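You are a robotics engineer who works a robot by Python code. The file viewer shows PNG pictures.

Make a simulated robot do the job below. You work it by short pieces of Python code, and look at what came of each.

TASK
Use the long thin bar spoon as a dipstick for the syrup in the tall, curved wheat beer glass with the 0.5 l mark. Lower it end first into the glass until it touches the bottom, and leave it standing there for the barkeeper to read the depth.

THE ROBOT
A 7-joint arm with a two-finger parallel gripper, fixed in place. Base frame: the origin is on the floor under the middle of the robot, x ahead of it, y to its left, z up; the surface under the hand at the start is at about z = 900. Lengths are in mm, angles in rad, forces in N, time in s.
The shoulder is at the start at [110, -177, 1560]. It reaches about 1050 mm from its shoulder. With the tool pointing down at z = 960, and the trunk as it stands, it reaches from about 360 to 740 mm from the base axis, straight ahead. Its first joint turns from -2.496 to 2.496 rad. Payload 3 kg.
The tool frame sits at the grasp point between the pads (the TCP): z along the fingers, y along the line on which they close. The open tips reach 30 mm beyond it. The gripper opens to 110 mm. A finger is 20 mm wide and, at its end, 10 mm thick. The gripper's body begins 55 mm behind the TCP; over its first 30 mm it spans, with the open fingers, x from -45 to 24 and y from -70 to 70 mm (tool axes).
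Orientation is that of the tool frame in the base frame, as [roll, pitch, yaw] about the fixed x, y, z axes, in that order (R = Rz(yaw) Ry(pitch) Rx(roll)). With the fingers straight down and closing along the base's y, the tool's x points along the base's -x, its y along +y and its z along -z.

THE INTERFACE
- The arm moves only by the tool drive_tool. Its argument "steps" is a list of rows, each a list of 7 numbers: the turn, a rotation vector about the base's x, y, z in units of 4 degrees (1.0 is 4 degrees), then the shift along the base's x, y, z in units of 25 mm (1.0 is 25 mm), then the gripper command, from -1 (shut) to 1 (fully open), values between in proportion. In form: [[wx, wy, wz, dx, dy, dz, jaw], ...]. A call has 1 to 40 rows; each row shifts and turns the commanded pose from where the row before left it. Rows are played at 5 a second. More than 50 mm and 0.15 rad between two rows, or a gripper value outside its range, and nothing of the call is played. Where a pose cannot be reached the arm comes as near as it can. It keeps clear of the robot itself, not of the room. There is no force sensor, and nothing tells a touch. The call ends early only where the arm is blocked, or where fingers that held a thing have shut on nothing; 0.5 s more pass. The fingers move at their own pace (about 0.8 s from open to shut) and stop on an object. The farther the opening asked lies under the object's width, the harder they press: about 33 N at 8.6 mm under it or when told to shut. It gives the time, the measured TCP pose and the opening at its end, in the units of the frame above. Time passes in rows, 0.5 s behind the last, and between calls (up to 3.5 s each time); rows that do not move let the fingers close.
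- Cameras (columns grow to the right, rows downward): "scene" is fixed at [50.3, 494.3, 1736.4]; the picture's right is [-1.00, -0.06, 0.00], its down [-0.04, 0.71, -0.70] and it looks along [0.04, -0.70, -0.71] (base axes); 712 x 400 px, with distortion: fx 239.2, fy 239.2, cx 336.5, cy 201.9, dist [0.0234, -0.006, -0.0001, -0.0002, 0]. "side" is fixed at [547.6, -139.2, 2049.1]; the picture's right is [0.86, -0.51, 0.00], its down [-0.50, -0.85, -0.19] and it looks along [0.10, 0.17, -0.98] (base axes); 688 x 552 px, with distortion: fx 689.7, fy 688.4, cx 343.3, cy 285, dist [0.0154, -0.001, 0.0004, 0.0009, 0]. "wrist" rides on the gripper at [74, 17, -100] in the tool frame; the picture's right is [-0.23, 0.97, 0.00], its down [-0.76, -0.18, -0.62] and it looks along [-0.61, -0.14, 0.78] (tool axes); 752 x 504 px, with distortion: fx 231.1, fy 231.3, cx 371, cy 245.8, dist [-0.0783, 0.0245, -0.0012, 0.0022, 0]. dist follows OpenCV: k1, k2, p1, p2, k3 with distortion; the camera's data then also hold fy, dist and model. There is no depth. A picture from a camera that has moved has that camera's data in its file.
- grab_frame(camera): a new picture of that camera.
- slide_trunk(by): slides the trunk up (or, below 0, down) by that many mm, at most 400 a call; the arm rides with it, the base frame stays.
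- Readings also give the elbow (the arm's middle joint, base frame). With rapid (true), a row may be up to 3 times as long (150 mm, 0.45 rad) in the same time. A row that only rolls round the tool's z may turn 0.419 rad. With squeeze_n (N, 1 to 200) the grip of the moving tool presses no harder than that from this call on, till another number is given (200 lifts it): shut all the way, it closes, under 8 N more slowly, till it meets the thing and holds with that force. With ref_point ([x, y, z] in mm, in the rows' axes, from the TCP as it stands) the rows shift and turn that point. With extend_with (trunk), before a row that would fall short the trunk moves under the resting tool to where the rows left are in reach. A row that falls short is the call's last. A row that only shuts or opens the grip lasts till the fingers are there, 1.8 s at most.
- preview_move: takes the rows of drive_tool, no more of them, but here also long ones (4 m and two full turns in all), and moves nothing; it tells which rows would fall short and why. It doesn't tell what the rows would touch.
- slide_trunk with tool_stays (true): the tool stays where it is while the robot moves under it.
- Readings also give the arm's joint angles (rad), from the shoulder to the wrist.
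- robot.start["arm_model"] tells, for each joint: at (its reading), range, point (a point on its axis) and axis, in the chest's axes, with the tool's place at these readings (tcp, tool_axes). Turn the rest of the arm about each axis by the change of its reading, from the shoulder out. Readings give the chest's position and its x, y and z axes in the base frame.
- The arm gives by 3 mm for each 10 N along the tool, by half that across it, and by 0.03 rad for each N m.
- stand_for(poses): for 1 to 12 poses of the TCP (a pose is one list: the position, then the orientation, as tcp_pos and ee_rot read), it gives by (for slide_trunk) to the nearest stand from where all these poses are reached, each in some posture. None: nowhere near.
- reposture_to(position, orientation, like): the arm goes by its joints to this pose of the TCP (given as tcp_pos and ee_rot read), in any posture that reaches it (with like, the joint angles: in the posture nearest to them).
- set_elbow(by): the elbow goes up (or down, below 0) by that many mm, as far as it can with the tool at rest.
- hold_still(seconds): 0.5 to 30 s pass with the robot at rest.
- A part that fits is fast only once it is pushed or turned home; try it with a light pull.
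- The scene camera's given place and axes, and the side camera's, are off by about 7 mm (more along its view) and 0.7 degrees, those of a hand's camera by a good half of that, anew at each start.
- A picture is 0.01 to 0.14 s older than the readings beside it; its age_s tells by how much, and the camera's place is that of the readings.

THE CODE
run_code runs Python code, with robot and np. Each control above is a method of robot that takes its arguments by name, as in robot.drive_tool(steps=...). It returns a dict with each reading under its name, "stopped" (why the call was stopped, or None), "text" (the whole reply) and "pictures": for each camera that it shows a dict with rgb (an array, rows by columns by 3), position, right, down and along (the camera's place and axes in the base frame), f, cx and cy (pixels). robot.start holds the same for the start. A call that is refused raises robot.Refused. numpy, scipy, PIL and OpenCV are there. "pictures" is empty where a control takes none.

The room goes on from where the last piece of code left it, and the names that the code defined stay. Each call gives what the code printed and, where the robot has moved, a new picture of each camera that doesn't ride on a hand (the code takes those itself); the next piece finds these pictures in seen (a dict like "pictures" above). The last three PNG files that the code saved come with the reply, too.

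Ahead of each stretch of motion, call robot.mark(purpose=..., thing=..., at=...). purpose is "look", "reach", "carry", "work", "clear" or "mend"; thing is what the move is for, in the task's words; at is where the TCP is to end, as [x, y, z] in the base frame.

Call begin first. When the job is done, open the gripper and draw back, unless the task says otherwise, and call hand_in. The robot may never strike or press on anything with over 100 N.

Request:
begin()

```text
The code runs in /workdir/runs/start0.
time: 0.0
tcp_pos: [627.9, 101.4, 1320.4]
ee_rot: [3.141, -0.002, -3.141]
opening: 110.1
joint angles: [0.485, 0.653, -0.602, 0.096, 0.412, -0.688, 0.897]
elbow: [490.0, -64.7, 1520.7]
trunk travel left (down, up): [-867.0, 23.0]
chest position: [3.1, -1.8, 1475.7]
chest axes: [[1.0, 0.0, -0.0021], [0.0, 1.0, 0.0008], [0.0021, -0.0008, 1.0]]
at 0 s; pictures: scene, side
```

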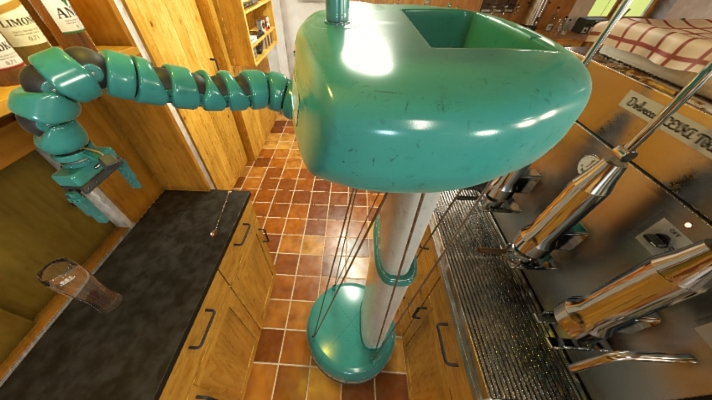

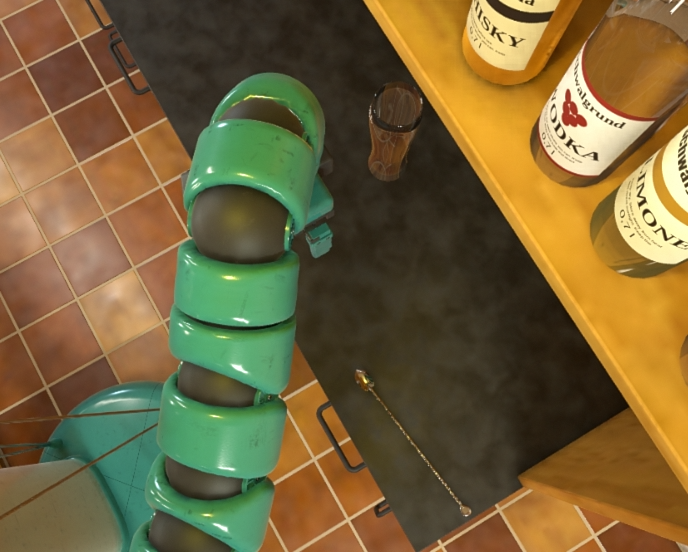

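```python
import cv2, json
from PIL import Image
print({k:(v if k not in('pictures',) else list(v.keys())) for k,v in robot.start.items()})
P={}
for c in ['scene','side','wrist']:
    r=robot.grab_frame(camera=c)
    P[c]=r['pictures'][c]
    print(c,{k:v for k,v in P[c].items() if k!='rgb'})
def save(img,name,box=None,s=2):
    im=Image.fromarray(img)
    if box: im=im.crop(box)
    im=im.resize((int(im.width*s),int(im.height*s)),Image.LANCZOS)
    im.save(name)
save(P['scene']['rgb'],'a.png',s=2)
save(P['side']['rgb'],'b.png',s=2)
save(P['wrist']['rgb'],'c.png',s=2)
```

```text
{'stopped': None, 'text': 'time: 0.0\ntcp_pos: [627.9, 101.4, 1320.4]\nee_rot: [3.141, -0.002, -3.141]\nopening: 110.1\njoint angles: [0.485, 0.653, -0.602, 0.096, 0.412, -0.688, 0.897]\nelbow: [490.0, -64.7, 1520.7]\ntrunk travel left (down, up): [-867.0, 23.0]\nchest position: [3.1, -1.8, 1475.7]\nchest axes: [[1.0, 0.0, -0.0021], [0.0, 1.0, 0.0008], [0.0021, -0.0008, 1.0]]', 'time': 0.0, 'tcp_pos': [627.9, 101.4, 1320.4], 'ee_rot': [3.141, -0.002, -3.141], 'opening': 110.1, 'joint angles': [0.485, 0.653, -0.602, 0.096, 0.412, -0.688, 0.897], 'elbow': [490.0, -64.7, 1520.7], 'trunk travel left (down, up)': [-867.0, 23.0], 'chest position': [3.1, -1.8, 1475.7], 'chest axes': [[1.0, 0.0, -0.0021], [0.0, 1.0, 0.0008], [0.0021, -0.0008, 1.0]], 'pictures': ['scene', 'wrist', 'side'], 'arm_model': {'at': [0.4845, 0.65293, -0.60161, 0.09652, 0.41172, -0.68818, 0.8964], 'range': [[-2.46091, 2.46091], [-0.41888, 0.64577], [-0.62832, 0.62832], [-0.29671, 0.64577], [-2.86234, 2.86234], [-0.68068, 0.68068], [-3.00197, 3.00197]], 'point': [[106.8, -175.9, 85.5], [197.7, -223.7, -68.1], [312.2, -242.3, -22.9], [486.4, -63.7, 46.8], [522.2, -18.8, 77.7], [620.5, 104.0, 43.0], [620.7, 104.0, -17.0]], 'axis':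 [[0.0021, -0.0008, -1.0], [-1.3972, -2.6548, -0.0007], [0.6735, -0.354, -1.8496], [2.3852, -2.8801, 1.4198], [0.5484, 0.6883, 0.4749], [2.3433, -1.8733, 0.009], [0.0031, -0.001, -1.0]], 'slides': [False, False, False, False, False, False, False], 'tcp': [621.1, 103.9, -152.0], 'tool_axes': [[-1.0, 0.0001, -0.0031], [0.0001, 1.0, -0.001], [0.0031, -0.001, -1.0]]}}
scene {'position': array([  50.3,  494.3, 1736.4]), 'right': array([-0.9982, -0.0595,  0.    ]), 'down': array([-0.0423,  0.7099, -0.703 ]), 'along': array([ 0.0418, -0.7018, -0.7112]), 'f': 239.2, 'cx': 336.5, 'cy': 201.9, 'fy': 239.2, 'dist': array([ 0.0234, -0.006 , -0.0001, -0.0002,  0.    ]), 'model': 'radial', 'age_s': 0.092}
side {'position': array([ 547.6, -139.2, 2049.1]), 'right': array([ 0.8623, -0.5064,  0.    ]), 'down': array([-0.497 , -0.8462, -0.1921]), 'along': array([ 0.0973,  0.1657, -0.9814]), 'f': 689.7, 'cx': 343.3, 'cy': 285.0, 'fy': 688.4, 'dist': array([ 0.0154, -0.001 ,  0.0004,  0.0009,  0.    ]), 'model': 'radial', 'age_s': 0.091}
wrist {'position': array([ 553.3,  119. , 1420.6]), 'right': array([2.273e-01, 9.738e-01, 9.000e-04]), 'down': array([ 0.7622, -0.1784,  0.6223]), 'along': array([ 0.6061, -0.1408, -0.7828]), 'f': 231.1, 'cx': 371.0, 'cy': 245.8, 'fy': 231.3, 'dist': array([-0.0783,  0.0245, -0.0012,  0.0022,  0.    ]), 'model': 'radial', 'age_s': 0.108}
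at 0 s; pictures: a.png, b.png, c.png
```

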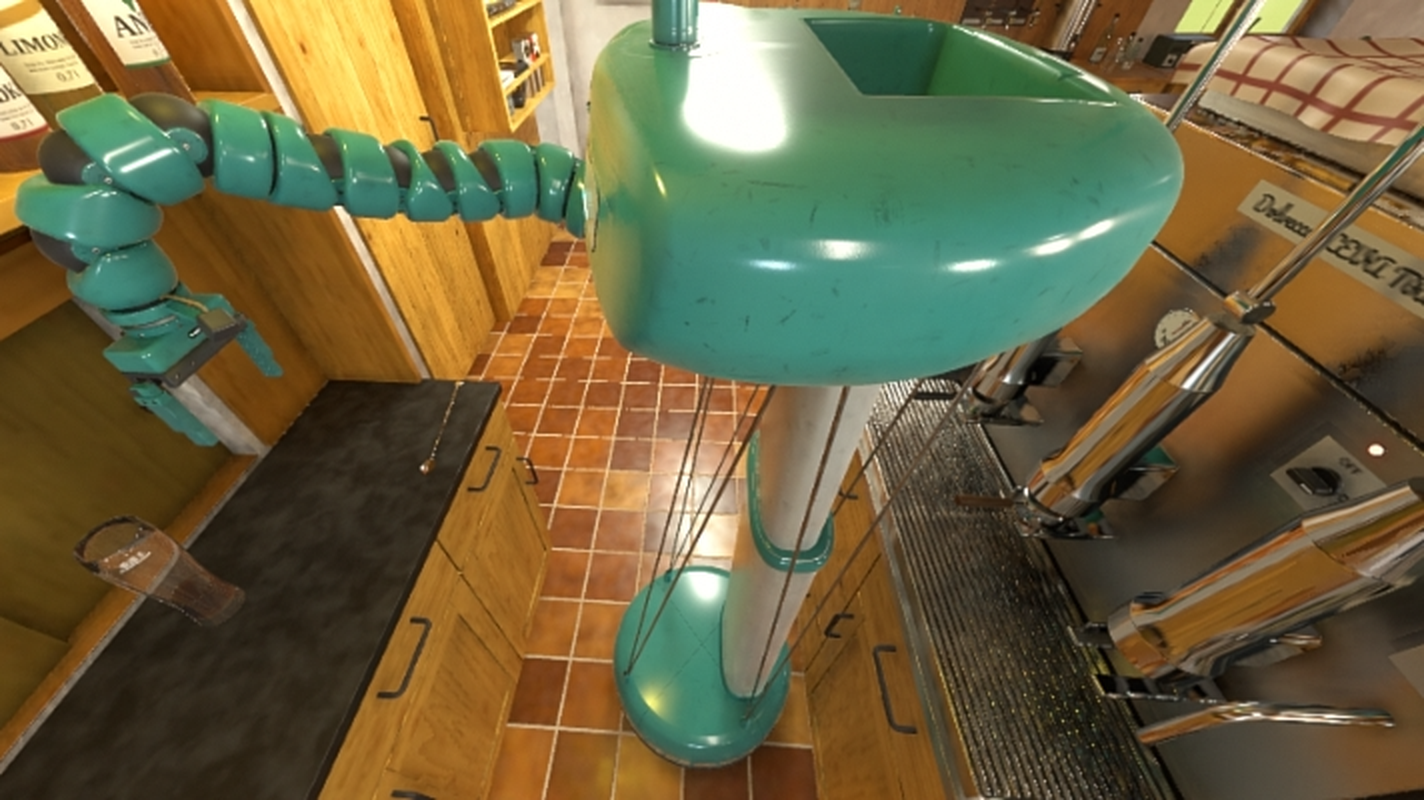

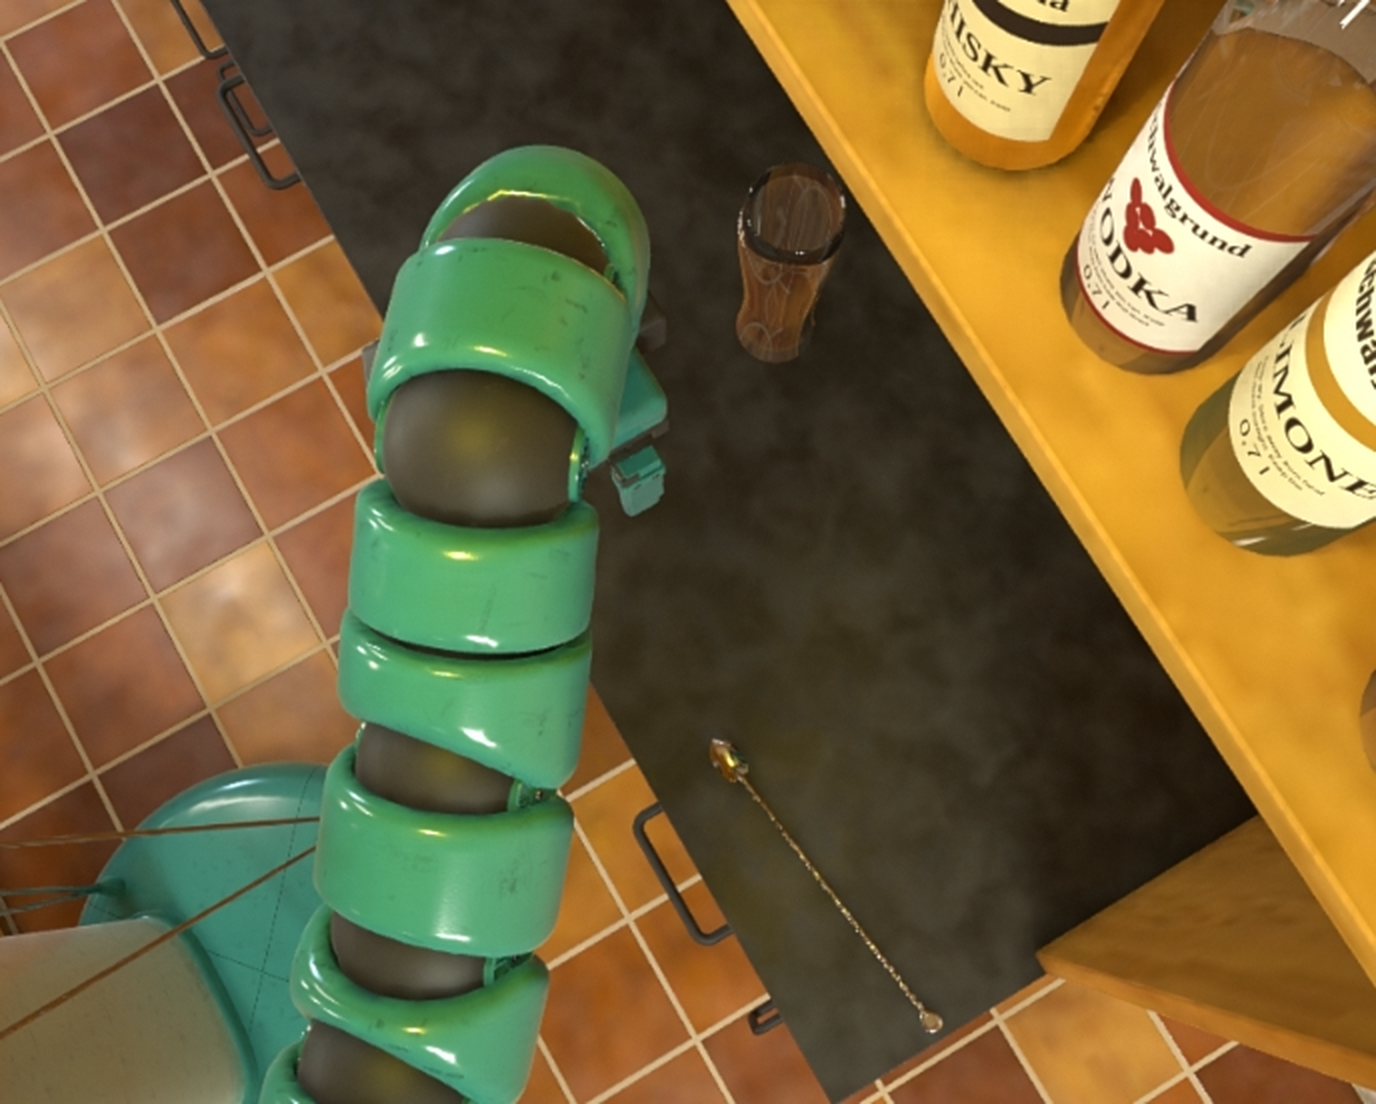

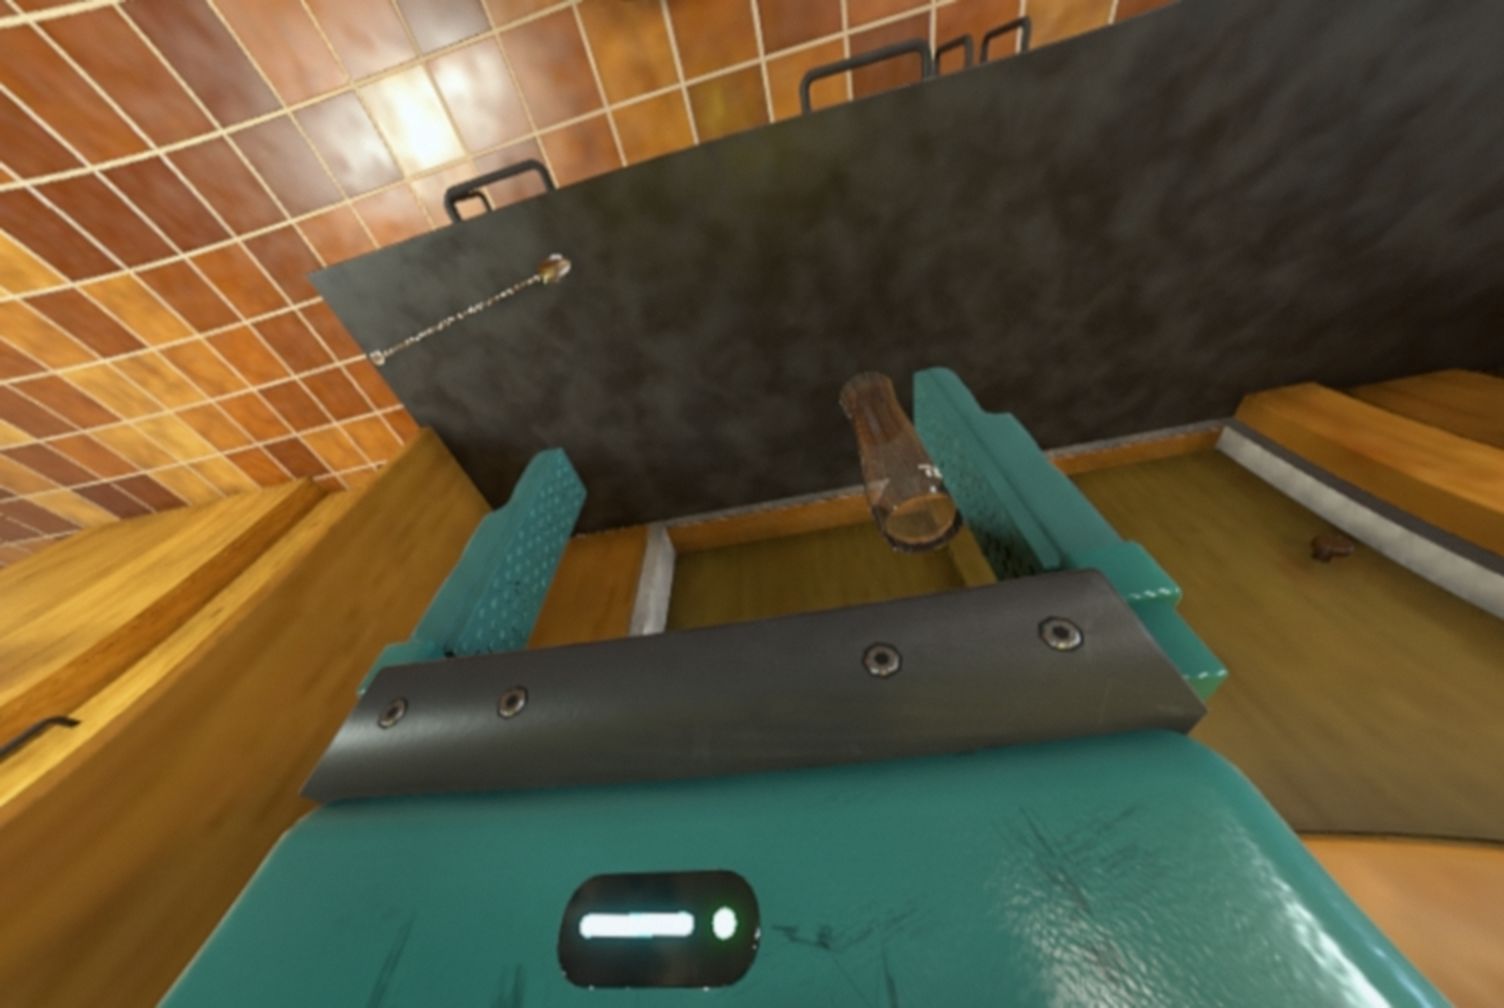

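```python
def K(p): return np.array([[p['f'],0,p['cx']],[0,p.get('fy',p['f']),p['cy']],[0,0,1.]])
def Rm(p): return np.array([p['right'],p['down'],p['along']])
def ray(p,uv):
    n=cv2.undistortPointsIter(np.array([[uv]],float),K(p),np.array(p['dist']),None,None,(cv2.TERM_CRITERIA_COUNT|cv2.TERM_CRITERIA_EPS,100,1e-9))[0,0]
    d=Rm(p).T@np.array([n[0],n[1],1.]); return np.array(p['position'],float),d/np.linalg.norm(d)
def proj(p,X):
    X=np.atleast_2d(np.array(X,float)); c=(X-p['position'])@Rm(p).T
    uv,_=cv2.projectPoints(c,np.zeros(3),np.zeros(3),K(p),np.array(p['dist'])); return uv[:,0]
def onz(p,uv,z):
    o,d=ray(p,uv); return o+d*(z-o[2])/d[2]
def tri(obs):
    A=np.zeros((3,3));b=np.zeros(3);rs=[ray(p,uv) for p,uv in obs]
    for o,d in rs:
        M=np.eye(3)-np.outer(d,d);A+=M;b+=M@o
    X=np.linalg.solve(A,b)
    return X,[round(float(np.linalg.norm(np.cross(X-o,d))),1) for o,d in rs]
def zoom(p,name,box,s=8,step=10,pts=None,gain=1.0):
    img=p['rgb'] if isinstance(p,dict) else p
    x0,y0,x1,y1=box
    im=cv2.resize(np.ascontiguousarray(img[y0:y1,x0:x1]),None,fx=s,fy=s,interpolation=cv2.INTER_CUBIC)
    if gain!=1: im=(255*(im/255.)**(1/gain)).astype(np.uint8)
    for x in range((x0//step+1)*step,x1,step):
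        X=int((x-x0+.5)*s);cv2.line(im,(X,0),(X,8),(0,255,255),1);cv2.putText(im,str(x),(X-12,20),0,.4,(0,255,255),1)
    for y in range((y0//step+1)*step,y1,step):
        Y=int((y-y0+.5)*s);cv2.line(im,(0,Y),(8,Y),(0,255,255),1);cv2.putText(im,str(y),(10,Y+4),0,.4,(0,255,255),1)
    if pts is not None:
        for u,v in pts: cv2.circle(im,(int((u-x0+.5)*s),int((v-y0+.5)*s)),1,(0,255,0),-1)
    Image.fromarray(im).save(name)
np.set_printoptions(precision=3,suppress=True)
zoom(P['scene'],'a.png',(25,245,135,325),10,gain=1.4)
zoom(P['side'],'b.png',(350,70,440,195),8,gain=1.4)
zoom(P['wrist'],'c.png',(405,175,500,290),8,gain=1.4)
```

```text
at 0 s; pictures: a.png, b.png, c.png
```

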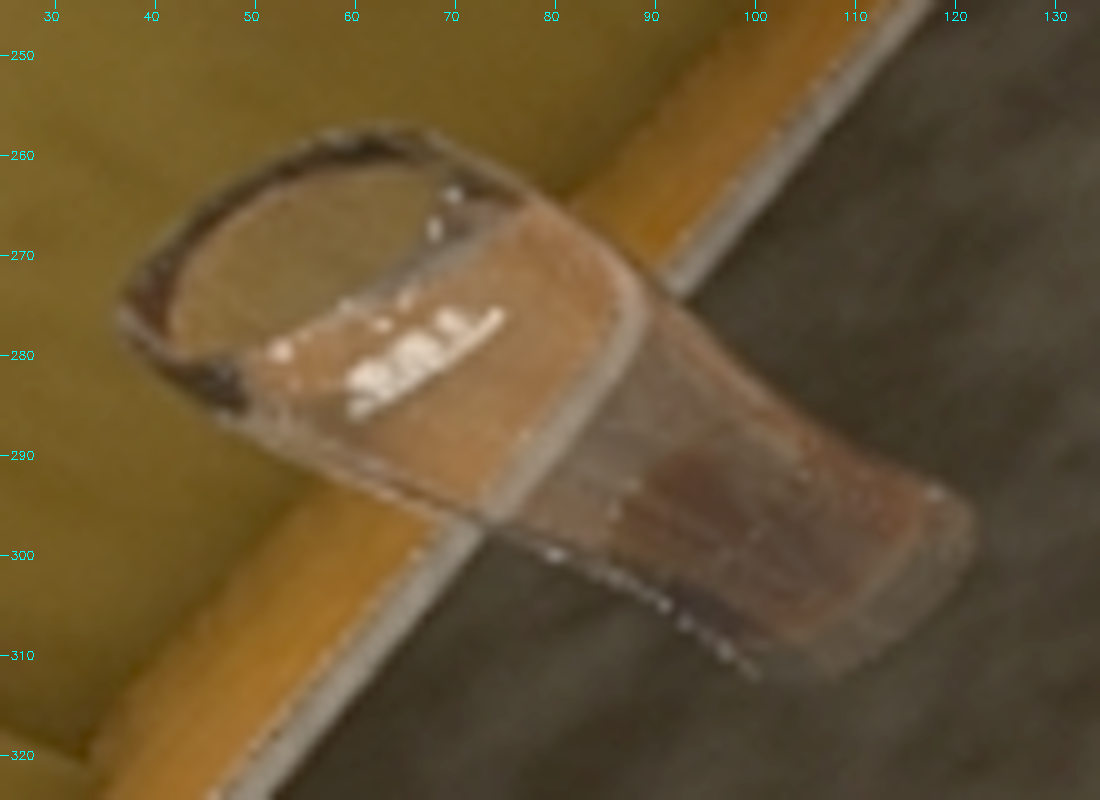

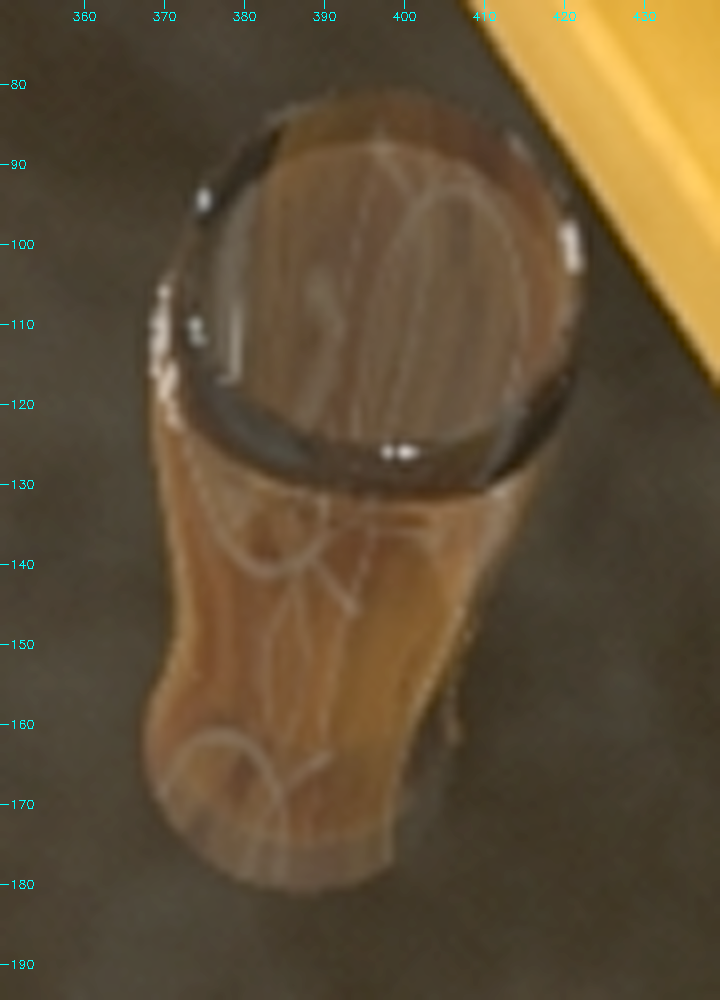

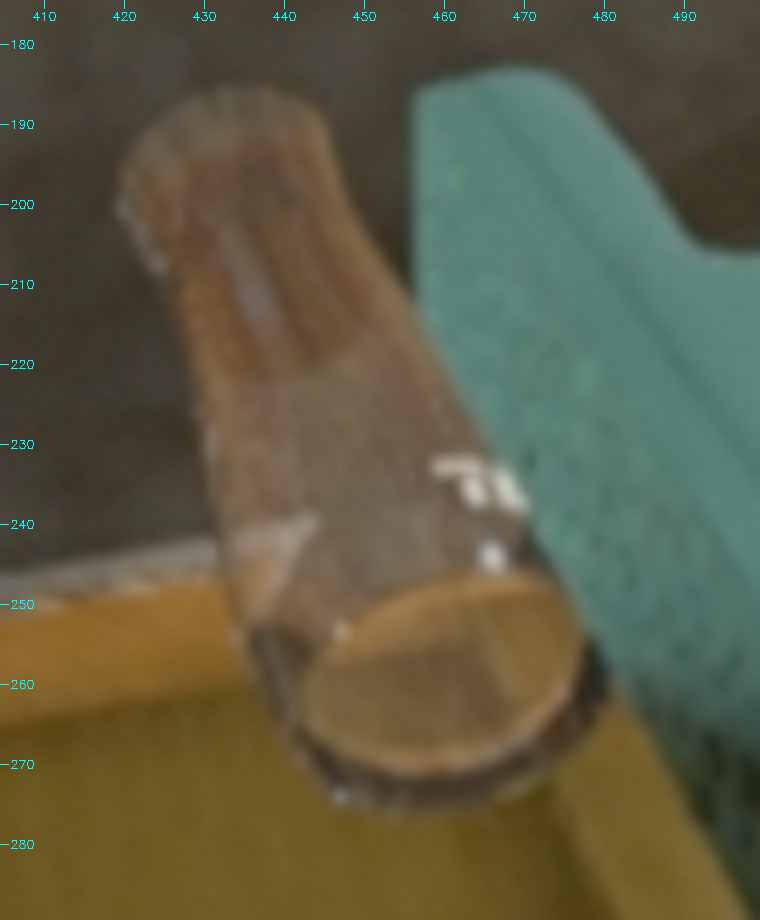

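```python
zoom(P['scene'],'a.png',(190,180,260,250),12,gain=1.4)
zoom(P['side'],'b.png',(340,355,490,530),6,gain=1.4)
zoom(P['wrist'],'c.png',(145,110,300,200),8,gain=1.4)
```

```text
at 0 s; pictures: a.png, b.png, c.png
```

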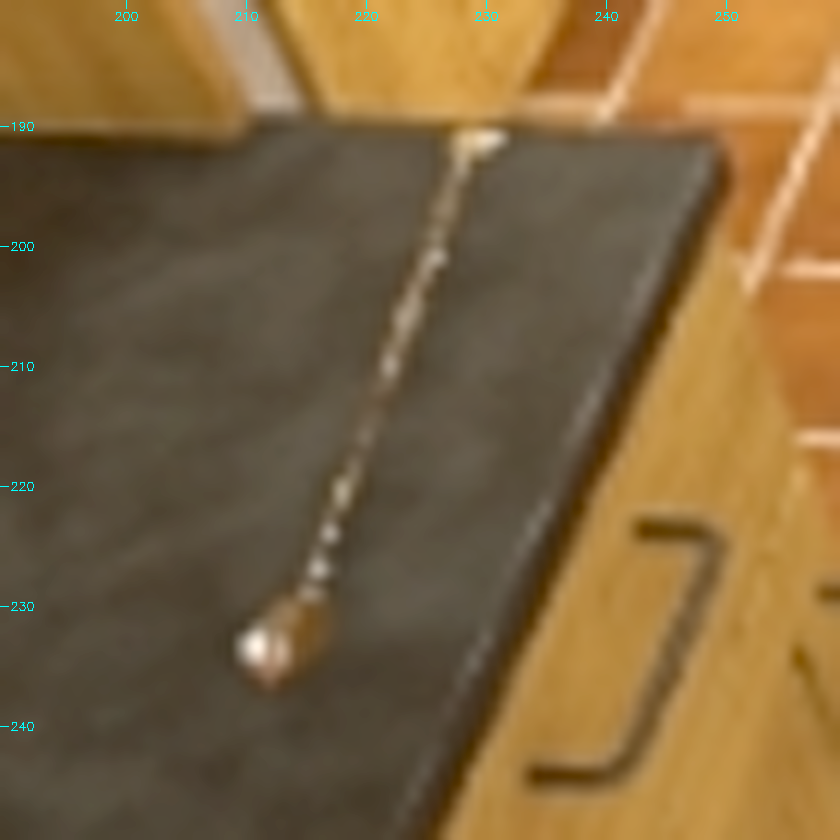

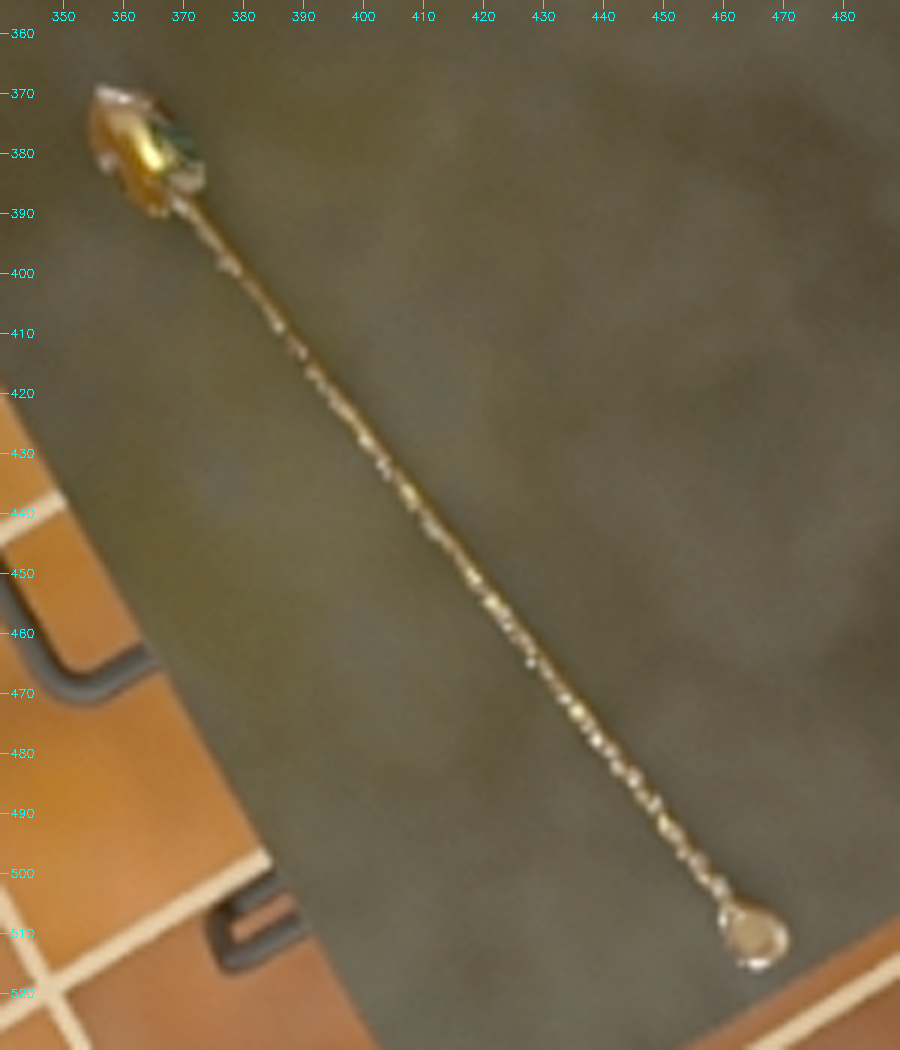

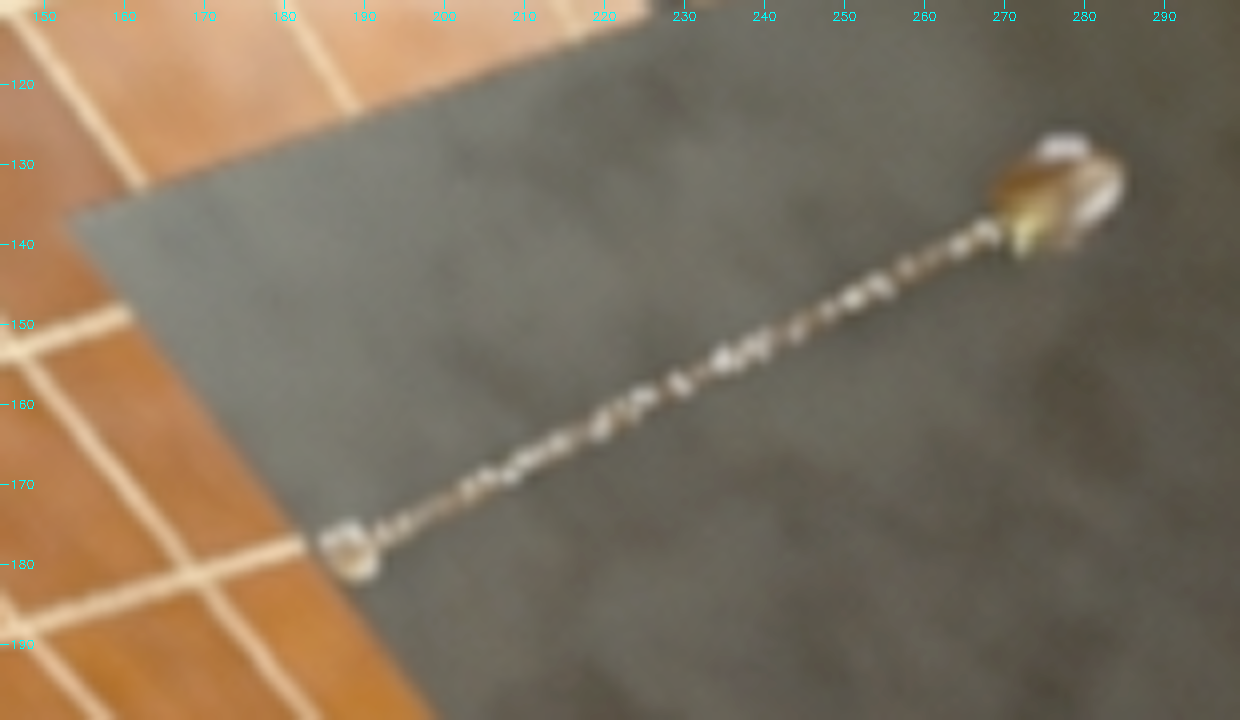

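```python
sc,si,wr=P['scene'],P['side'],P['wrist']
feat={'knob':[(229.3,191),(465.3,510.3),(188,178.3)],
'neck':[(215.3,229.5),(369,388),(269,138)],
'tip':[(211,236.5),(355.8,369),(285,131.5)],
'corner':[(249.8,191),(417,552),(152.5,136.5)],
'rim':[(53.5,268.8),(397.5,103.5),(460.5,261.5)],
'base':[(110,302),(387,162.5),(433.5,198)]}
for k,v in feat.items():
    print(k,tri(list(zip([sc,si,wr],v))), [onz(p,u,903) [:2] for p,u in zip([sc,si,wr],v)])
    print('   ',tri([(si,v[1]),(wr,v[2])]),tri([(sc,v[0]),(wr,v[2])]),tri([(sc,v[0]),(si,v[1])]))
for z in (1350,1400,1450,1500,1550):
    print(z,onz(si,(363,0),z),onz(si,(688,492),z), onz(sc,(0,120),z),onz(sc,(135,47),z))
print('counter edge',onz(si,(100,0),900),onz(si,(417,552),900), 'side panel',onz(si,(520,477),900),onz(si,(628,408),900))
zoom(P['scene'],'a.png',(0,0,240,260),5,step=20,gain=1.2)
```

```text
knob (array([ 644.839, -357.754,  910.927]), [5.9, 2.4, 6.6]) [array([ 650.159, -373.595]), array([ 643.232, -358.447]), array([ 650.574, -358.9  ])]
    (array([ 646.662, -357.652,  904.701]), [3.6, 3.6]) (array([ 651.003, -369.467,  899.508]), [5.5, 5.5]) (array([ 640.559, -356.609,  918.213]), [1.8, 1.8])
neck (array([ 612.485, -116.733,  913.745]), [2.7, 3.0, 5.0]) [array([ 618.274, -127.071]), array([ 610.093, -116.146]), array([ 618.551, -119.907])]
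    (array([ 613.413, -115.77 ,  912.981]), [3.9, 3.9]) (array([ 617.017, -121.682,  905.754]), [3.1, 3.1]) (array([ 609.112, -116.611,  916.795]), [0.3, 0.3])
tip (array([610.159, -77.659, 917.446]), [1.2, 4.0, 4.2]) [array([620.774, -89.253]), array([607.242, -78.384]), array([615.292, -80.625])]
    (array([610.609, -78.195, 910.576]), [3.8, 3.8]) (array([612.747, -77.943, 915.703]), [2.3, 2.3]) (array([607.639, -78.211, 920.187]), [1.7, 1.7])
corner (array([ 546.239, -373.777,  903.755]), [4.1, 2.2, 4.7]) [array([ 546.412, -379.914]), array([ 544.216, -373.011]), array([ 549.866, -370.426])]
    (array([ 547.024, -373.741,  899.484]), [2.8, 2.8]) (array([ 549.355, -381.69 ,  896.334]), [3.6, 3.6]) (array([ 543.351, -372.338,  909.496]), [1.1, 1.1])
rim (array([ 837.394,  203.946, 1137.728]), [1.0, 1.5, 2.2]) [array([1143.994,   90.   ]), array([911.87 , 290.365]), array([1076.296,  278.27 ])]
    (array([ 837.331,  203.912, 1138.68 ]), [1.8, 1.8]) (array([ 835.178,  204.778, 1139.881]), [1.3, 1.3]) (array([ 837.843,  203.067, 1136.184]), [0.1, 0.1])
base (array([835.265, 204.19 , 913.738]), [2.0, 2.7, 4.4]) [array([844.033, 198.853]), array([838.328, 204.62 ]), array([842.416, 210.552])]
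    (array([839.076, 206.999, 905.761]), [3.3, 3.3]) (array([830.195, 205.943, 920.559]), [2.5, 2.5]) (array([836.063, 201.951, 911.517]), [0.1, 0.1])
1350 [ 801.074  249.023 1350.   ] [ 801.248 -366.979 1350.   ] [1208.877 -201.496 1350.   ] [ 1356.389 -1118.569  1350.   ]
1400 [ 782.945  221.257 1400.   ] [ 783.107 -350.688 1400.   ] [1058.958 -111.46  1400.   ] [1187.382 -909.865 1400.   ]
1450 [ 764.817  193.491 1450.   ] [ 764.966 -334.397 1450.   ] [ 909.038  -21.425 1450.   ] [1018.374 -701.16  1450.   ]
1500 [ 746.688  165.725 1500.   ] [ 746.825 -318.106 1500.   ] [ 759.119   68.611 1500.   ] [ 849.367 -492.455 1500.   ]
1550 [ 728.56   137.959 1550.   ] [ 728.684 -301.815 1550.   ] [ 609.2    158.647 1550.   ] [ 680.36  -283.751 1550.   ]
counter edge [546.384 743.61  900.   ] [ 544.207 -373.623  900.   ] side panel [ 746.687 -360.062  900.   ] [ 958.649 -357.532  900.   ]
at 0 s; pictures: a.png
```

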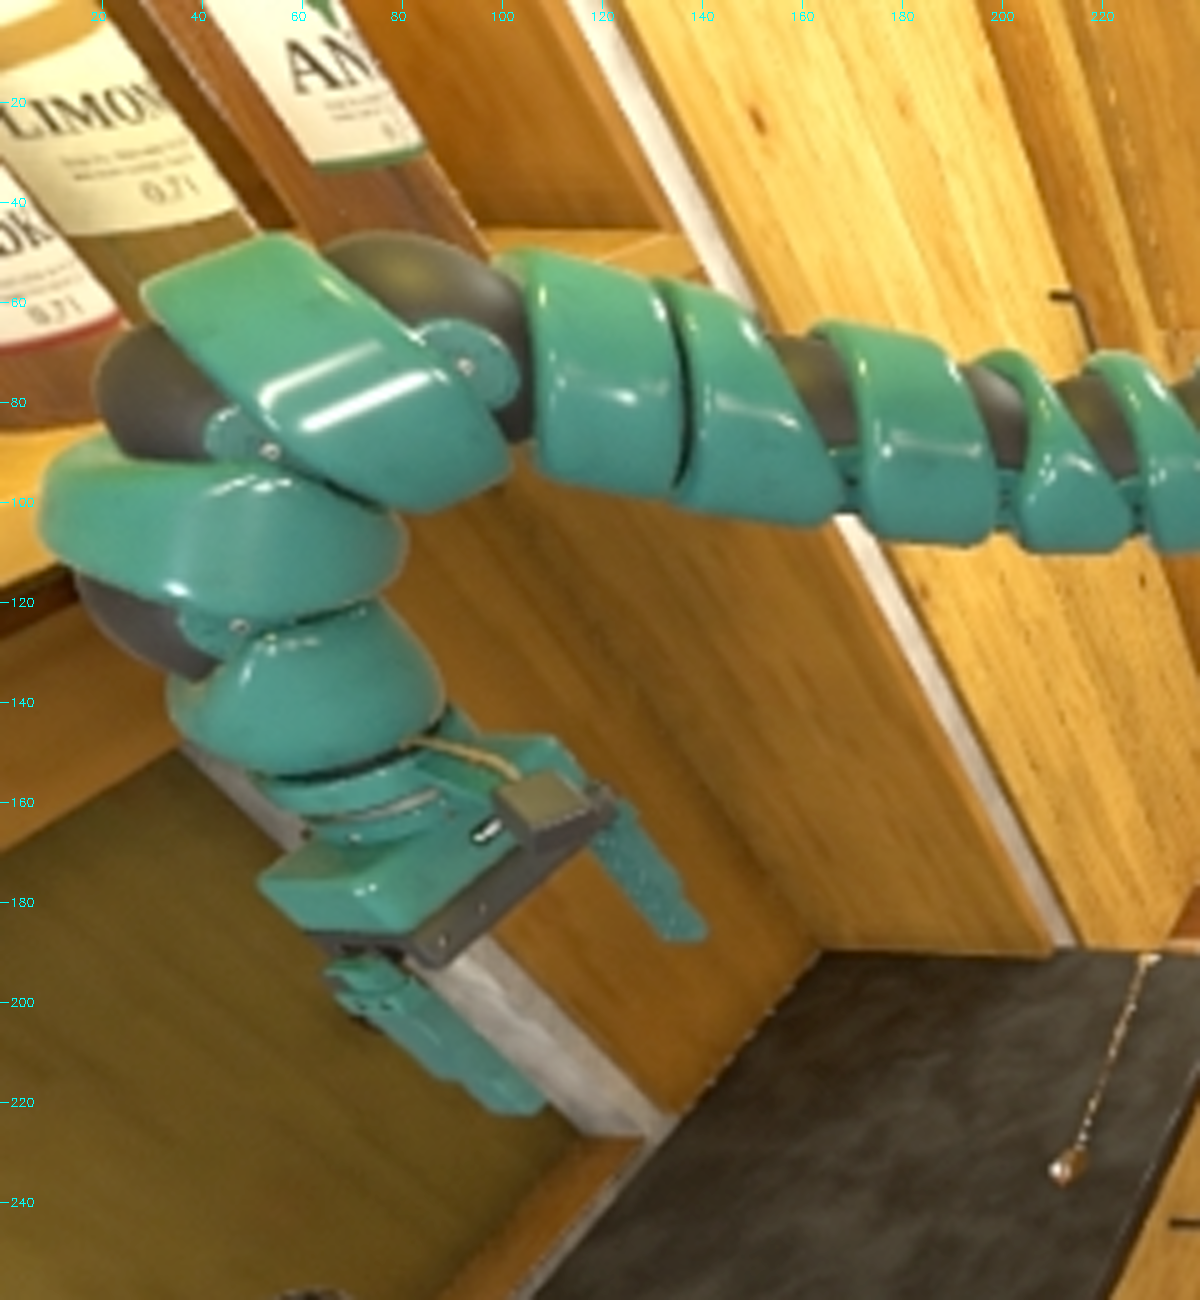

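```python
from scipy.spatial.transform import Rotation as Rot, Slerp
def onx(p,uv,x):
    o,d=ray(p,uv); return o+d*(x-o[0])/d[0]
for uv in [(0,116),(0,126),(14,112),(15,119),(140,53),(137,47),(0,170),(36,149)]:
    print(uv,onx(sc,uv,745),onx(sc,uv,1040))
print('back', onz(sc,(163,190),900),onz(sc,(133,224),900),onz(sc,(50,324),900))
def Rof(e): return Rot.from_euler('xyz',e)
def Rxz(x,z):
    z=np.array(z,float);z/=np.linalg.norm(z);x=np.array(x,float);x-=z*(x@z);x/=np.linalg.norm(x)
    return Rot.from_matrix(np.array([x,np.cross(z,x),z]).T)
b=np.array([-33,242,0.]);b/=np.linalg.norm(b)
Rg=Rxz(b,[0,0,-1]); Ri=Rxz([0,0,-1],[1,0,0])
def pose(p,R): return list(map(float,p))+list(map(float,R.as_euler('xyz')))
print(robot.stand_for(poses=[pose([640,-322,931],Rg),pose([811,204,1405],Ri),pose([811,204,1175],Ri)]))
p0=np.array(robot.start['tcp_pos']);R0=Rof(robot.start['ee_rot'])
def row(pa,Ra,pb,Rb,j): return list(map(float,np.r_[np.degrees((Rb*Ra.inv()).as_rotvec())/4,(np.array(pb,float)-pa)/25,j]))
W=[(p0,R0),(np.array([635,-315,1030.]),Rg),(np.array([640,-322,931.]),Rg),(np.array([620,-300,1050.]),Rg),(np.array([700,100,1400.]),Ri),(np.array([811,204,1405.]),Ri),(np.array([811,204,1175.]),Ri)]
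rows=[row(*W[i],*W[i+1],0) for i in range(len(W)-1)]
for n in range(1,len(rows)+1):
    print(n,robot.preview_move(steps=rows[:n]))
```

```text
(0, 116) [ 745.      71.652 1510.408] [1040.    -107.823 1414.443]
(0, 126) [ 745.      85.259 1496.15 ] [1040.     -88.437 1394.13 ]
(14, 112) [ 745.      46.699 1506.957] [1040.    -143.372 1409.526]
(15, 119) [ 745.      55.178 1495.869] [1040.    -131.293 1393.729]
(140, 53) [ 745.    -371.434 1512.402] [1040.    -739.063 1417.283]
(137, 47) [ 745.    -371.82  1529.052] [1040.    -739.613 1441.004]
(0, 170) [ 745.     145.549 1433.024] [1040.      -2.547 1304.197]
(36, 149) [ 745.      68.851 1432.202] [1040.    -111.813 1303.027]
back [ 989.84 -363.58  900.  ] [ 994.625 -139.113  900.   ] [986.973 275.701 900.   ]
solution.py:74: UserWarning: Gimbal lock detected. Setting third angle to zero since it is not possible to uniquely determine all angles.
{'stopped': None, 'text': 'by: -100.0', 'by': -100.0, 'pictures': {}}
1 {'stopped': None, 'text': 'would fall short: row 1 (row 1: joint 2, 3, 6 at its end (1 is at the shoulder); short by 486.0 mm and 1.379 rad; another posture of the arm reaches the last pose; with extend_with the robot looks for a place from which the rows are in reach)', 'would fall short': 'row 1 (row 1: joint 2, 3, 6 at its end (1 is at the shoulder); short by 486.0 mm and 1.379 rad; another posture of the arm reaches the last pose; with extend_with the robot looks for a place from which the rows are in reach)', 'pictures': {}}
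2 {'stopped': None, 'text': 'would fall short: row 1, 2 (row 1: joint 2, 3, 6 at its end (1 is at the shoulder); short by 486.0 mm and 1.379 rad; another posture of the arm reaches the last pose; with extend_with the robot looks for a place from which the rows are in reach)', 'would fall short': 'row 1, 2 (row 1: joint 2, 3, 6 at its end (1 is at the shoulder); short by 486.0 mm and 1.379 rad; another posture of the arm reaches the last pose; with extend_with the robot looks for a place from which the rows are in reach)', 'pictures': {}}
3 {'stopped': None, 'text': 'would fall short: row 1, 2, 3 (row 1: joint 2, 3, 6 at its end (1 is at the shoulder); short by 486.0 mm and 1.379 rad; another posture of the arm reaches the last pose; with extend_with the robot looks for a place from which the rows are in reach)', 'would fall short': 'row 1, 2, 3 (row 1: joint 2, 3, 6 at its end (1 is at the shoulder); short by 486.0 mm and 1.379 rad; another posture of the arm reaches the last pose; with extend_with the robot looks for a place from which the rows are in reach)', 'pictures': {}}
4 {'stopped': None, 'text': 'would fall short: row 1, 2, 3, 4 (row 1: joint 2, 3, 6 at its end (1 is at the shoulder); short by 486.0 mm and 1.379 rad; another posture of the arm reaches the last pose; with extend_with the robot looks for a place from which the rows are in reach)', 'would fall short': 'row 1, 2, 3, 4 (row 1: joint 2, 3, 6 at its end (1 is at the shoulder); short by 486.0 mm and 1.379 rad; another posture of the arm reaches the last pose; with extend_with the robot looks for a place from which the rows are in reach)', 'pictures': {}}
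5 {'stopped': None, 'text': 'would fall short: row 1, 2, 3, 4, 5 (row 1: joint 2, 3, 6 at its end (1 is at the shoulder); short by 486.0 mm and 1.379 rad; another posture of the arm reaches the last pose; with extend_with the robot looks for a place from which the rows are in reach)', 'would fall short': 'row 1, 2, 3, 4, 5 (row 1: joint 2, 3, 6 at its end (1 is at the shoulder); short by 486.0 mm and 1.379 rad; another posture of the arm reaches the last pose; with extend_with the robot looks for a place from which the rows are in reach)', 'pictures': {}}
6 {'stopped': None, 'text': 'would fall short: row 1, 2, 3, 4, 5, 6 (row 1: joint 2, 3, 6 at its end (1 is at the shoulder); short by 486.0 mm and 1.379 rad; another posture of the arm reaches the last pose; with extend_with the robot looks for a place from which the rows are in reach)', 'would fall short': 'row 1, 2, 3, 4, 5, 6 (row 1: joint 2, 3, 6 at its end (1 is at the shoulder); short by 486.0 mm and 1.379 rad; another posture of the arm reaches the last pose; with extend_with the robot looks for a place from which the rows are in reach)', 'pictures': {}}
at 0 s; pictures: scene, side
```

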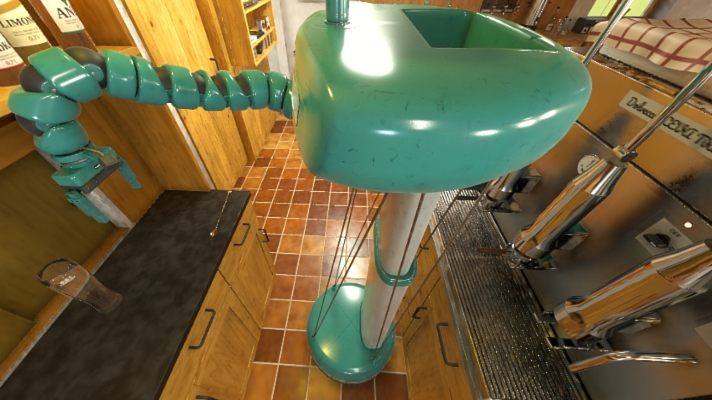

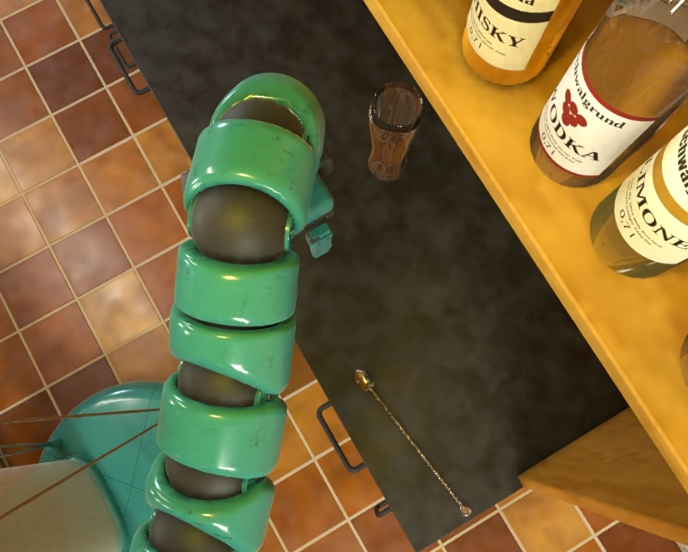

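```python
import warnings; warnings.filterwarnings('ignore')
from scipy.optimize import least_squares
AM=robot.start['arm_model'];q0=np.array(AM['at']);RNG=np.array(AM['range'])
def rx(a):c,s=np.cos(a),np.sin(a);return np.array([[1,0,0],[0,c,-s],[0,s,c]])
def ry(a):c,s=np.cos(a),np.sin(a);return np.array([[c,0,s],[0,1,0],[-s,0,c]])
def rz(a):c,s=np.cos(a),np.sin(a);return np.array([[c,-s,0],[s,c,0],[0,0,1]])
CH=np.array(robot.start['chest position']);CA=np.array(robot.start['chest axes']).T
RT=np.diag([1.,1,1])
def fk(q,dz=0,chest=False):
    p=np.array([106.8,-175.9,85.5]);R=rz(-q[0]);pts=[p]
    def go(l):
        nonlocal p
        p=p-R[:,2]*l;pts.append(p)
    go(85)
    for i in range(3): R=R@ry(-q[1]);go(65)
    for i in range(2): R=R@rx(-q[2]);go(65)
    for i in range(4): R=R@ry(-q[3]);go(65)
    R=R@rz(-q[4]);go(60)
    for i in range(3): R=R@ry(-q[5]);go(65 if i<2 else 60)
    R=R@rz(-q[6]);go(135)
    pts=np.array(pts);R=R@RT
    if not chest: pts=pts@CA.T+CH+[0,0,dz];R=CA@R
    return pts[-1],R,pts
p,R,pts=fk(q0,chest=True);print(p,R,pts,sep='\n')
```

```text
[ 620.054  104.121 -152.367]
[[ 1.    -0.    -0.001]
 [ 0.     1.     0.   ]
 [ 0.001 -0.     1.   ]]
[[ 106.8   -175.9     85.5  ]
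 [ 106.8   -175.9      0.5  ]
 [ 141.744 -194.292  -51.13 ]
 [ 197.256 -223.511  -68.15 ]
 [ 250.499 -251.535  -43.558]
 [ 311.53  -242.085  -23.285]
 [ 358.915 -198.479  -14.447]
 [ 403.983 -153.972    0.147]
 [ 446.314 -108.979   20.363]
 [ 485.514  -63.918   46.012]
 [ 521.217  -19.208   76.856]
 [ 554.174   22.062  105.327]
 [ 594.008   71.878   92.811]
 [ 619.84   104.125   42.632]
 [ 619.906  104.124  -17.368]
 [ 620.054  104.121 -152.367]]
at 0 s; pictures: none, as the robot has not moved
```

```python
RT=np.diag([-1.,1,-1])
SC=np.array([1,3,2,4,1,3,1.])
def ik(p,R,qs,dz=0,w=3.0,mid=0.0):
    Rt=R.as_matrix();qm=RNG.mean(1);h=(RNG[:,1]-RNG[:,0])/2
    def f(q):
        pp,RR,_=fk(q,dz)
        return np.r_[pp-p,300*Rot.from_matrix(RR@Rt.T).as_rotvec(),w*(q-qs),mid*((q-qm)/h)**3]
    s=least_squares(f,np.clip(qs,RNG[:,0]+1e-4,RNG[:,1]-1e-4),bounds=(RNG[:,0],RNG[:,1]))
    return s.x,np.linalg.norm(s.fun[:6])
rng=np.random.default_rng(0)
for name,p,R in [('start',p0,R0),('pre',[635,-315,1030],Rg),('grasp',[640,-322,931],Rg),('over',[811,204,1405],Ri),('in',[811,204,1175],Ri)]:
    print(name);sol=[]
    for i in range(25):
        q,e=ik(np.array(p,float),R,rng.uniform(RNG[:,0],RNG[:,1]),w=0.0,mid=1.0)
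        if e<1 and not any(np.abs(q-s).max()<.1 for s in sol): sol.append(q);print('  ',q,round(e,2))
for i in range(len(W)-1):
    if i==0:q=q0.copy()
    sl=Slerp([0,1],Rot.concatenate([W[i][1],W[i+1][1]]))
    for t in np.linspace(0,1,9)[1:]:
        p=W[i][0]*(1-t)+W[i+1][0]*t
        q,e=ik(p,sl(t),q,mid=1.0);print(i,p.round(),q,round(e,1))
```

```text
start
pre
   [-0.263  0.202  0.53   0.332 -2.206  0.681 -1.681] 0.01
   [ 0.774  0.202 -0.53   0.332 -0.936 -0.681  0.898] 0.01
   [-0.263  0.202  0.53   0.332  0.936 -0.681  1.46 ] 0.01
   [-2.197 -0.188  0.628 -0.285 -1.051  0.651 -2.208] 0.02
grasp
   [ 2.371 -0.384 -0.628  0.053 -2.721 -0.416  0.837] 0.11
   [-2.003 -0.189  0.585 -0.166  2.249 -0.547  1.111] 0.01
   [-0.256  0.195  0.419  0.271  0.689 -0.6    1.326] 0.0
   [-0.536  0.521  0.559 -0.168  0.01  -0.298  0.847] 0.02
   [ 0.89   0.192 -0.477  0.245  2.372  0.583 -2.116] 0.0
   [-0.349  0.192  0.472  0.247 -2.38   0.585 -1.827] 0.0
   [ 2.372 -0.384 -0.628  0.053  0.419  0.416 -2.305] 0.08
   [ 1.058  0.524 -0.555 -0.171 -0.001 -0.295  1.488] 0.02
   [ 0.786  0.195 -0.418  0.272 -0.688 -0.6    1.013] 0.0
   [ 2.394 -0.205 -0.628 -0.104 -2.252 -0.524  1.129] 0.01
   [ 2.394 -0.205 -0.628 -0.104  0.889  0.524 -2.013] 0.01
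over
   [-0.677  0.353 -0.039  0.294 -1.003 -0.311  0.697] 0.0
   [ 1.816 -0.371 -0.463 -0.201 -0.617  0.262 -2.28 ] 0.01
   [-0.258  0.358 -0.373  0.242  1.713  0.294 -2.32 ] 0.0
   [ 1.823 -0.37  -0.46  -0.203  2.525 -0.263  0.86 ] 0.01
in
   [ 1.911 -0.319 -0.327 -0.093  1.748 -0.211  1.796] 0.0
   [-0.343  0.299 -0.246  0.142  1.22   0.252 -1.505] 0.0
   [-0.891  0.294  0.118  0.17  -1.418 -0.236  1.563] 0.0
   [ 1.907 -0.319 -0.329 -0.091 -1.397  0.211 -1.34 ] 0.01
0 [ 629.   49. 1284.] [ 0.594  0.627 -0.628  0.091  0.346 -0.681  0.979] 16.3
0 [ 630.   -3. 1248.] [ 0.66   0.592 -0.628  0.087  0.249 -0.681  1.049] 36.8
0 [ 631.  -55. 1212.] [ 0.733  0.548 -0.628  0.089  0.122 -0.681  1.107] 51.7
0 [ 631. -107. 1175.] [ 0.812  0.494 -0.628  0.097 -0.039 -0.681  1.15 ] 60.6
0 [ 632. -159. 1139.] [ 0.889  0.429 -0.628  0.115 -0.247 -0.681  1.165] 62.8
0 [ 633. -211. 1103.] [ 0.527  0.189 -0.628  0.383 -1.238 -0.681  0.591] 30.4
0 [ 634. -263. 1066.] [ 0.736  0.19  -0.628  0.338 -1.139 -0.681  0.754] 7.0
0 [ 635. -315. 1030.] [ 0.807  0.199 -0.55   0.324 -0.962 -0.675  0.902] 0.0
1 [ 636. -316. 1018.] [ 0.793  0.198 -0.528  0.322 -0.921 -0.669  0.912] 0.0
1 [ 636. -317. 1005.] [ 0.789  0.196 -0.51   0.318 -0.886 -0.661  0.923] 0.0
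1 [ 637. -318.  993.] [ 0.789  0.194 -0.495  0.312 -0.854 -0.652  0.936] 0.0
1 [ 638. -318.  980.] [ 0.793  0.193 -0.483  0.305 -0.825 -0.642  0.95 ] 0.0
1 [ 638. -319.  968.] [ 0.799  0.192 -0.471  0.296 -0.797 -0.631  0.965] 0.0
1 [ 639. -320.  956.] [ 0.806  0.192 -0.46   0.286 -0.77  -0.619  0.981] 0.0
1 [ 639. -321.  943.] [ 0.813  0.193 -0.45   0.275 -0.744 -0.607  0.998] 0.0
1 [ 640. -322.  931.] [ 0.822  0.194 -0.439  0.263 -0.718 -0.594  1.016] 0.0
2 [ 638. -319.  946.] [ 0.793  0.19  -0.445  0.285 -0.747 -0.613  0.987] 0.0
2 [ 635. -316.  961.] [ 0.765  0.187 -0.451  0.304 -0.776 -0.631  0.961] 0.0
2 [ 632. -314.  976.] [ 0.738  0.186 -0.458  0.322 -0.806 -0.648  0.936] 0.0
2 [ 630. -311.  990.] [ 0.713  0.187 -0.464  0.338 -0.838 -0.663  0.913] 0.0
2 [ 628. -308. 1005.] [ 0.689  0.188 -0.472  0.353 -0.872 -0.678  0.891] 0.0
2 [ 625. -306. 1020.] [ 0.719  0.186 -0.518  0.353 -0.96  -0.681  0.869] 0.0
2 [ 622. -303. 1035.] [ 0.757  0.184 -0.569  0.35  -1.052 -0.681  0.852] 0.0
2 [ 620. -300. 1050.] [ 0.793  0.181 -0.617  0.346 -1.136 -0.681  0.842] 0.0
3 [ 630. -250. 1094.] [ 0.428  0.178 -0.591  0.439 -1.297 -0.651  0.659] 0.0
3 [ 640. -200. 1138.] [ 0.129  0.184 -0.556  0.496 -1.381 -0.611  0.548] 0.0
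3 [ 650. -150. 1181.] [-0.107  0.189 -0.521  0.527 -1.424 -0.563  0.474] 0.0
3 [ 660. -100. 1225.] [-0.284  0.192 -0.489  0.54  -1.439 -0.51   0.417] 0.0
3 [ 670.  -50. 1269.] [-0.405  0.194 -0.463  0.539 -1.428 -0.455  0.359] 0.0
3 [ 680.    0. 1312.] [-0.474  0.196 -0.443  0.529 -1.391 -0.397  0.286] 0.0
3 [ 690.   50. 1356.] [-0.498  0.202 -0.43   0.512 -1.321 -0.339  0.184] 0.0
3 [ 700.  100. 1400.] [-0.483  0.212 -0.421  0.489 -1.202 -0.284  0.037] 0.0
4 [ 714.  113. 1401.] [-0.468  0.226 -0.39   0.466 -1.201 -0.29   0.128] 0.0
4 [ 728.  126. 1401.] [-0.456  0.241 -0.363  0.442 -1.201 -0.296  0.214] 0.0
4 [ 742.  139. 1402.] [-0.448  0.257 -0.337  0.417 -1.202 -0.3    0.299] 0.0
4 [ 756.  152. 1402.] [-0.444  0.274 -0.312  0.392 -1.202 -0.302  0.382] 0.0
4 [ 769.  165. 1403.] [-0.444  0.293 -0.288  0.366 -1.203 -0.304  0.465] 0.0
4 [ 783.  178. 1404.] [-0.448  0.312 -0.263  0.339 -1.204 -0.304  0.549] 0.0
4 [ 797.  191. 1404.] [-0.457  0.332 -0.238  0.31  -1.206 -0.303  0.635] 0.0
4 [ 811.  204. 1405.] [-0.473  0.354 -0.211  0.279 -1.21  -0.3    0.723] 0.0
5 [ 811.  204. 1376.] [-0.495  0.339 -0.191  0.277 -1.23  -0.289  0.779] 0.0
5 [ 811.  204. 1348.] [-0.518  0.325 -0.168  0.273 -1.252 -0.279  0.846] 0.0
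5 [ 811.  204. 1319.] [-0.545  0.314 -0.143  0.267 -1.278 -0.269  0.925] 0.0
5 [ 811.  204. 1290.] [-0.575  0.305 -0.115  0.257 -1.309 -0.26   1.016] 0.0
5 [ 811.  204. 1261.] [-0.609  0.297 -0.084  0.244 -1.347 -0.253  1.122] 0.0
5 [ 811.  204. 1232.] [-0.648  0.293 -0.052  0.228 -1.394 -0.247  1.242] 0.0
5 [ 811.  204. 1204.] [-0.69   0.291 -0.019  0.206 -1.454 -0.242  1.38 ] 0.0
5 [ 811.  204. 1175.] [-0.735  0.293  0.012  0.179 -1.533 -0.239  1.538] 0.0
at 0 s; pictures: none, as the robot has not moved
```

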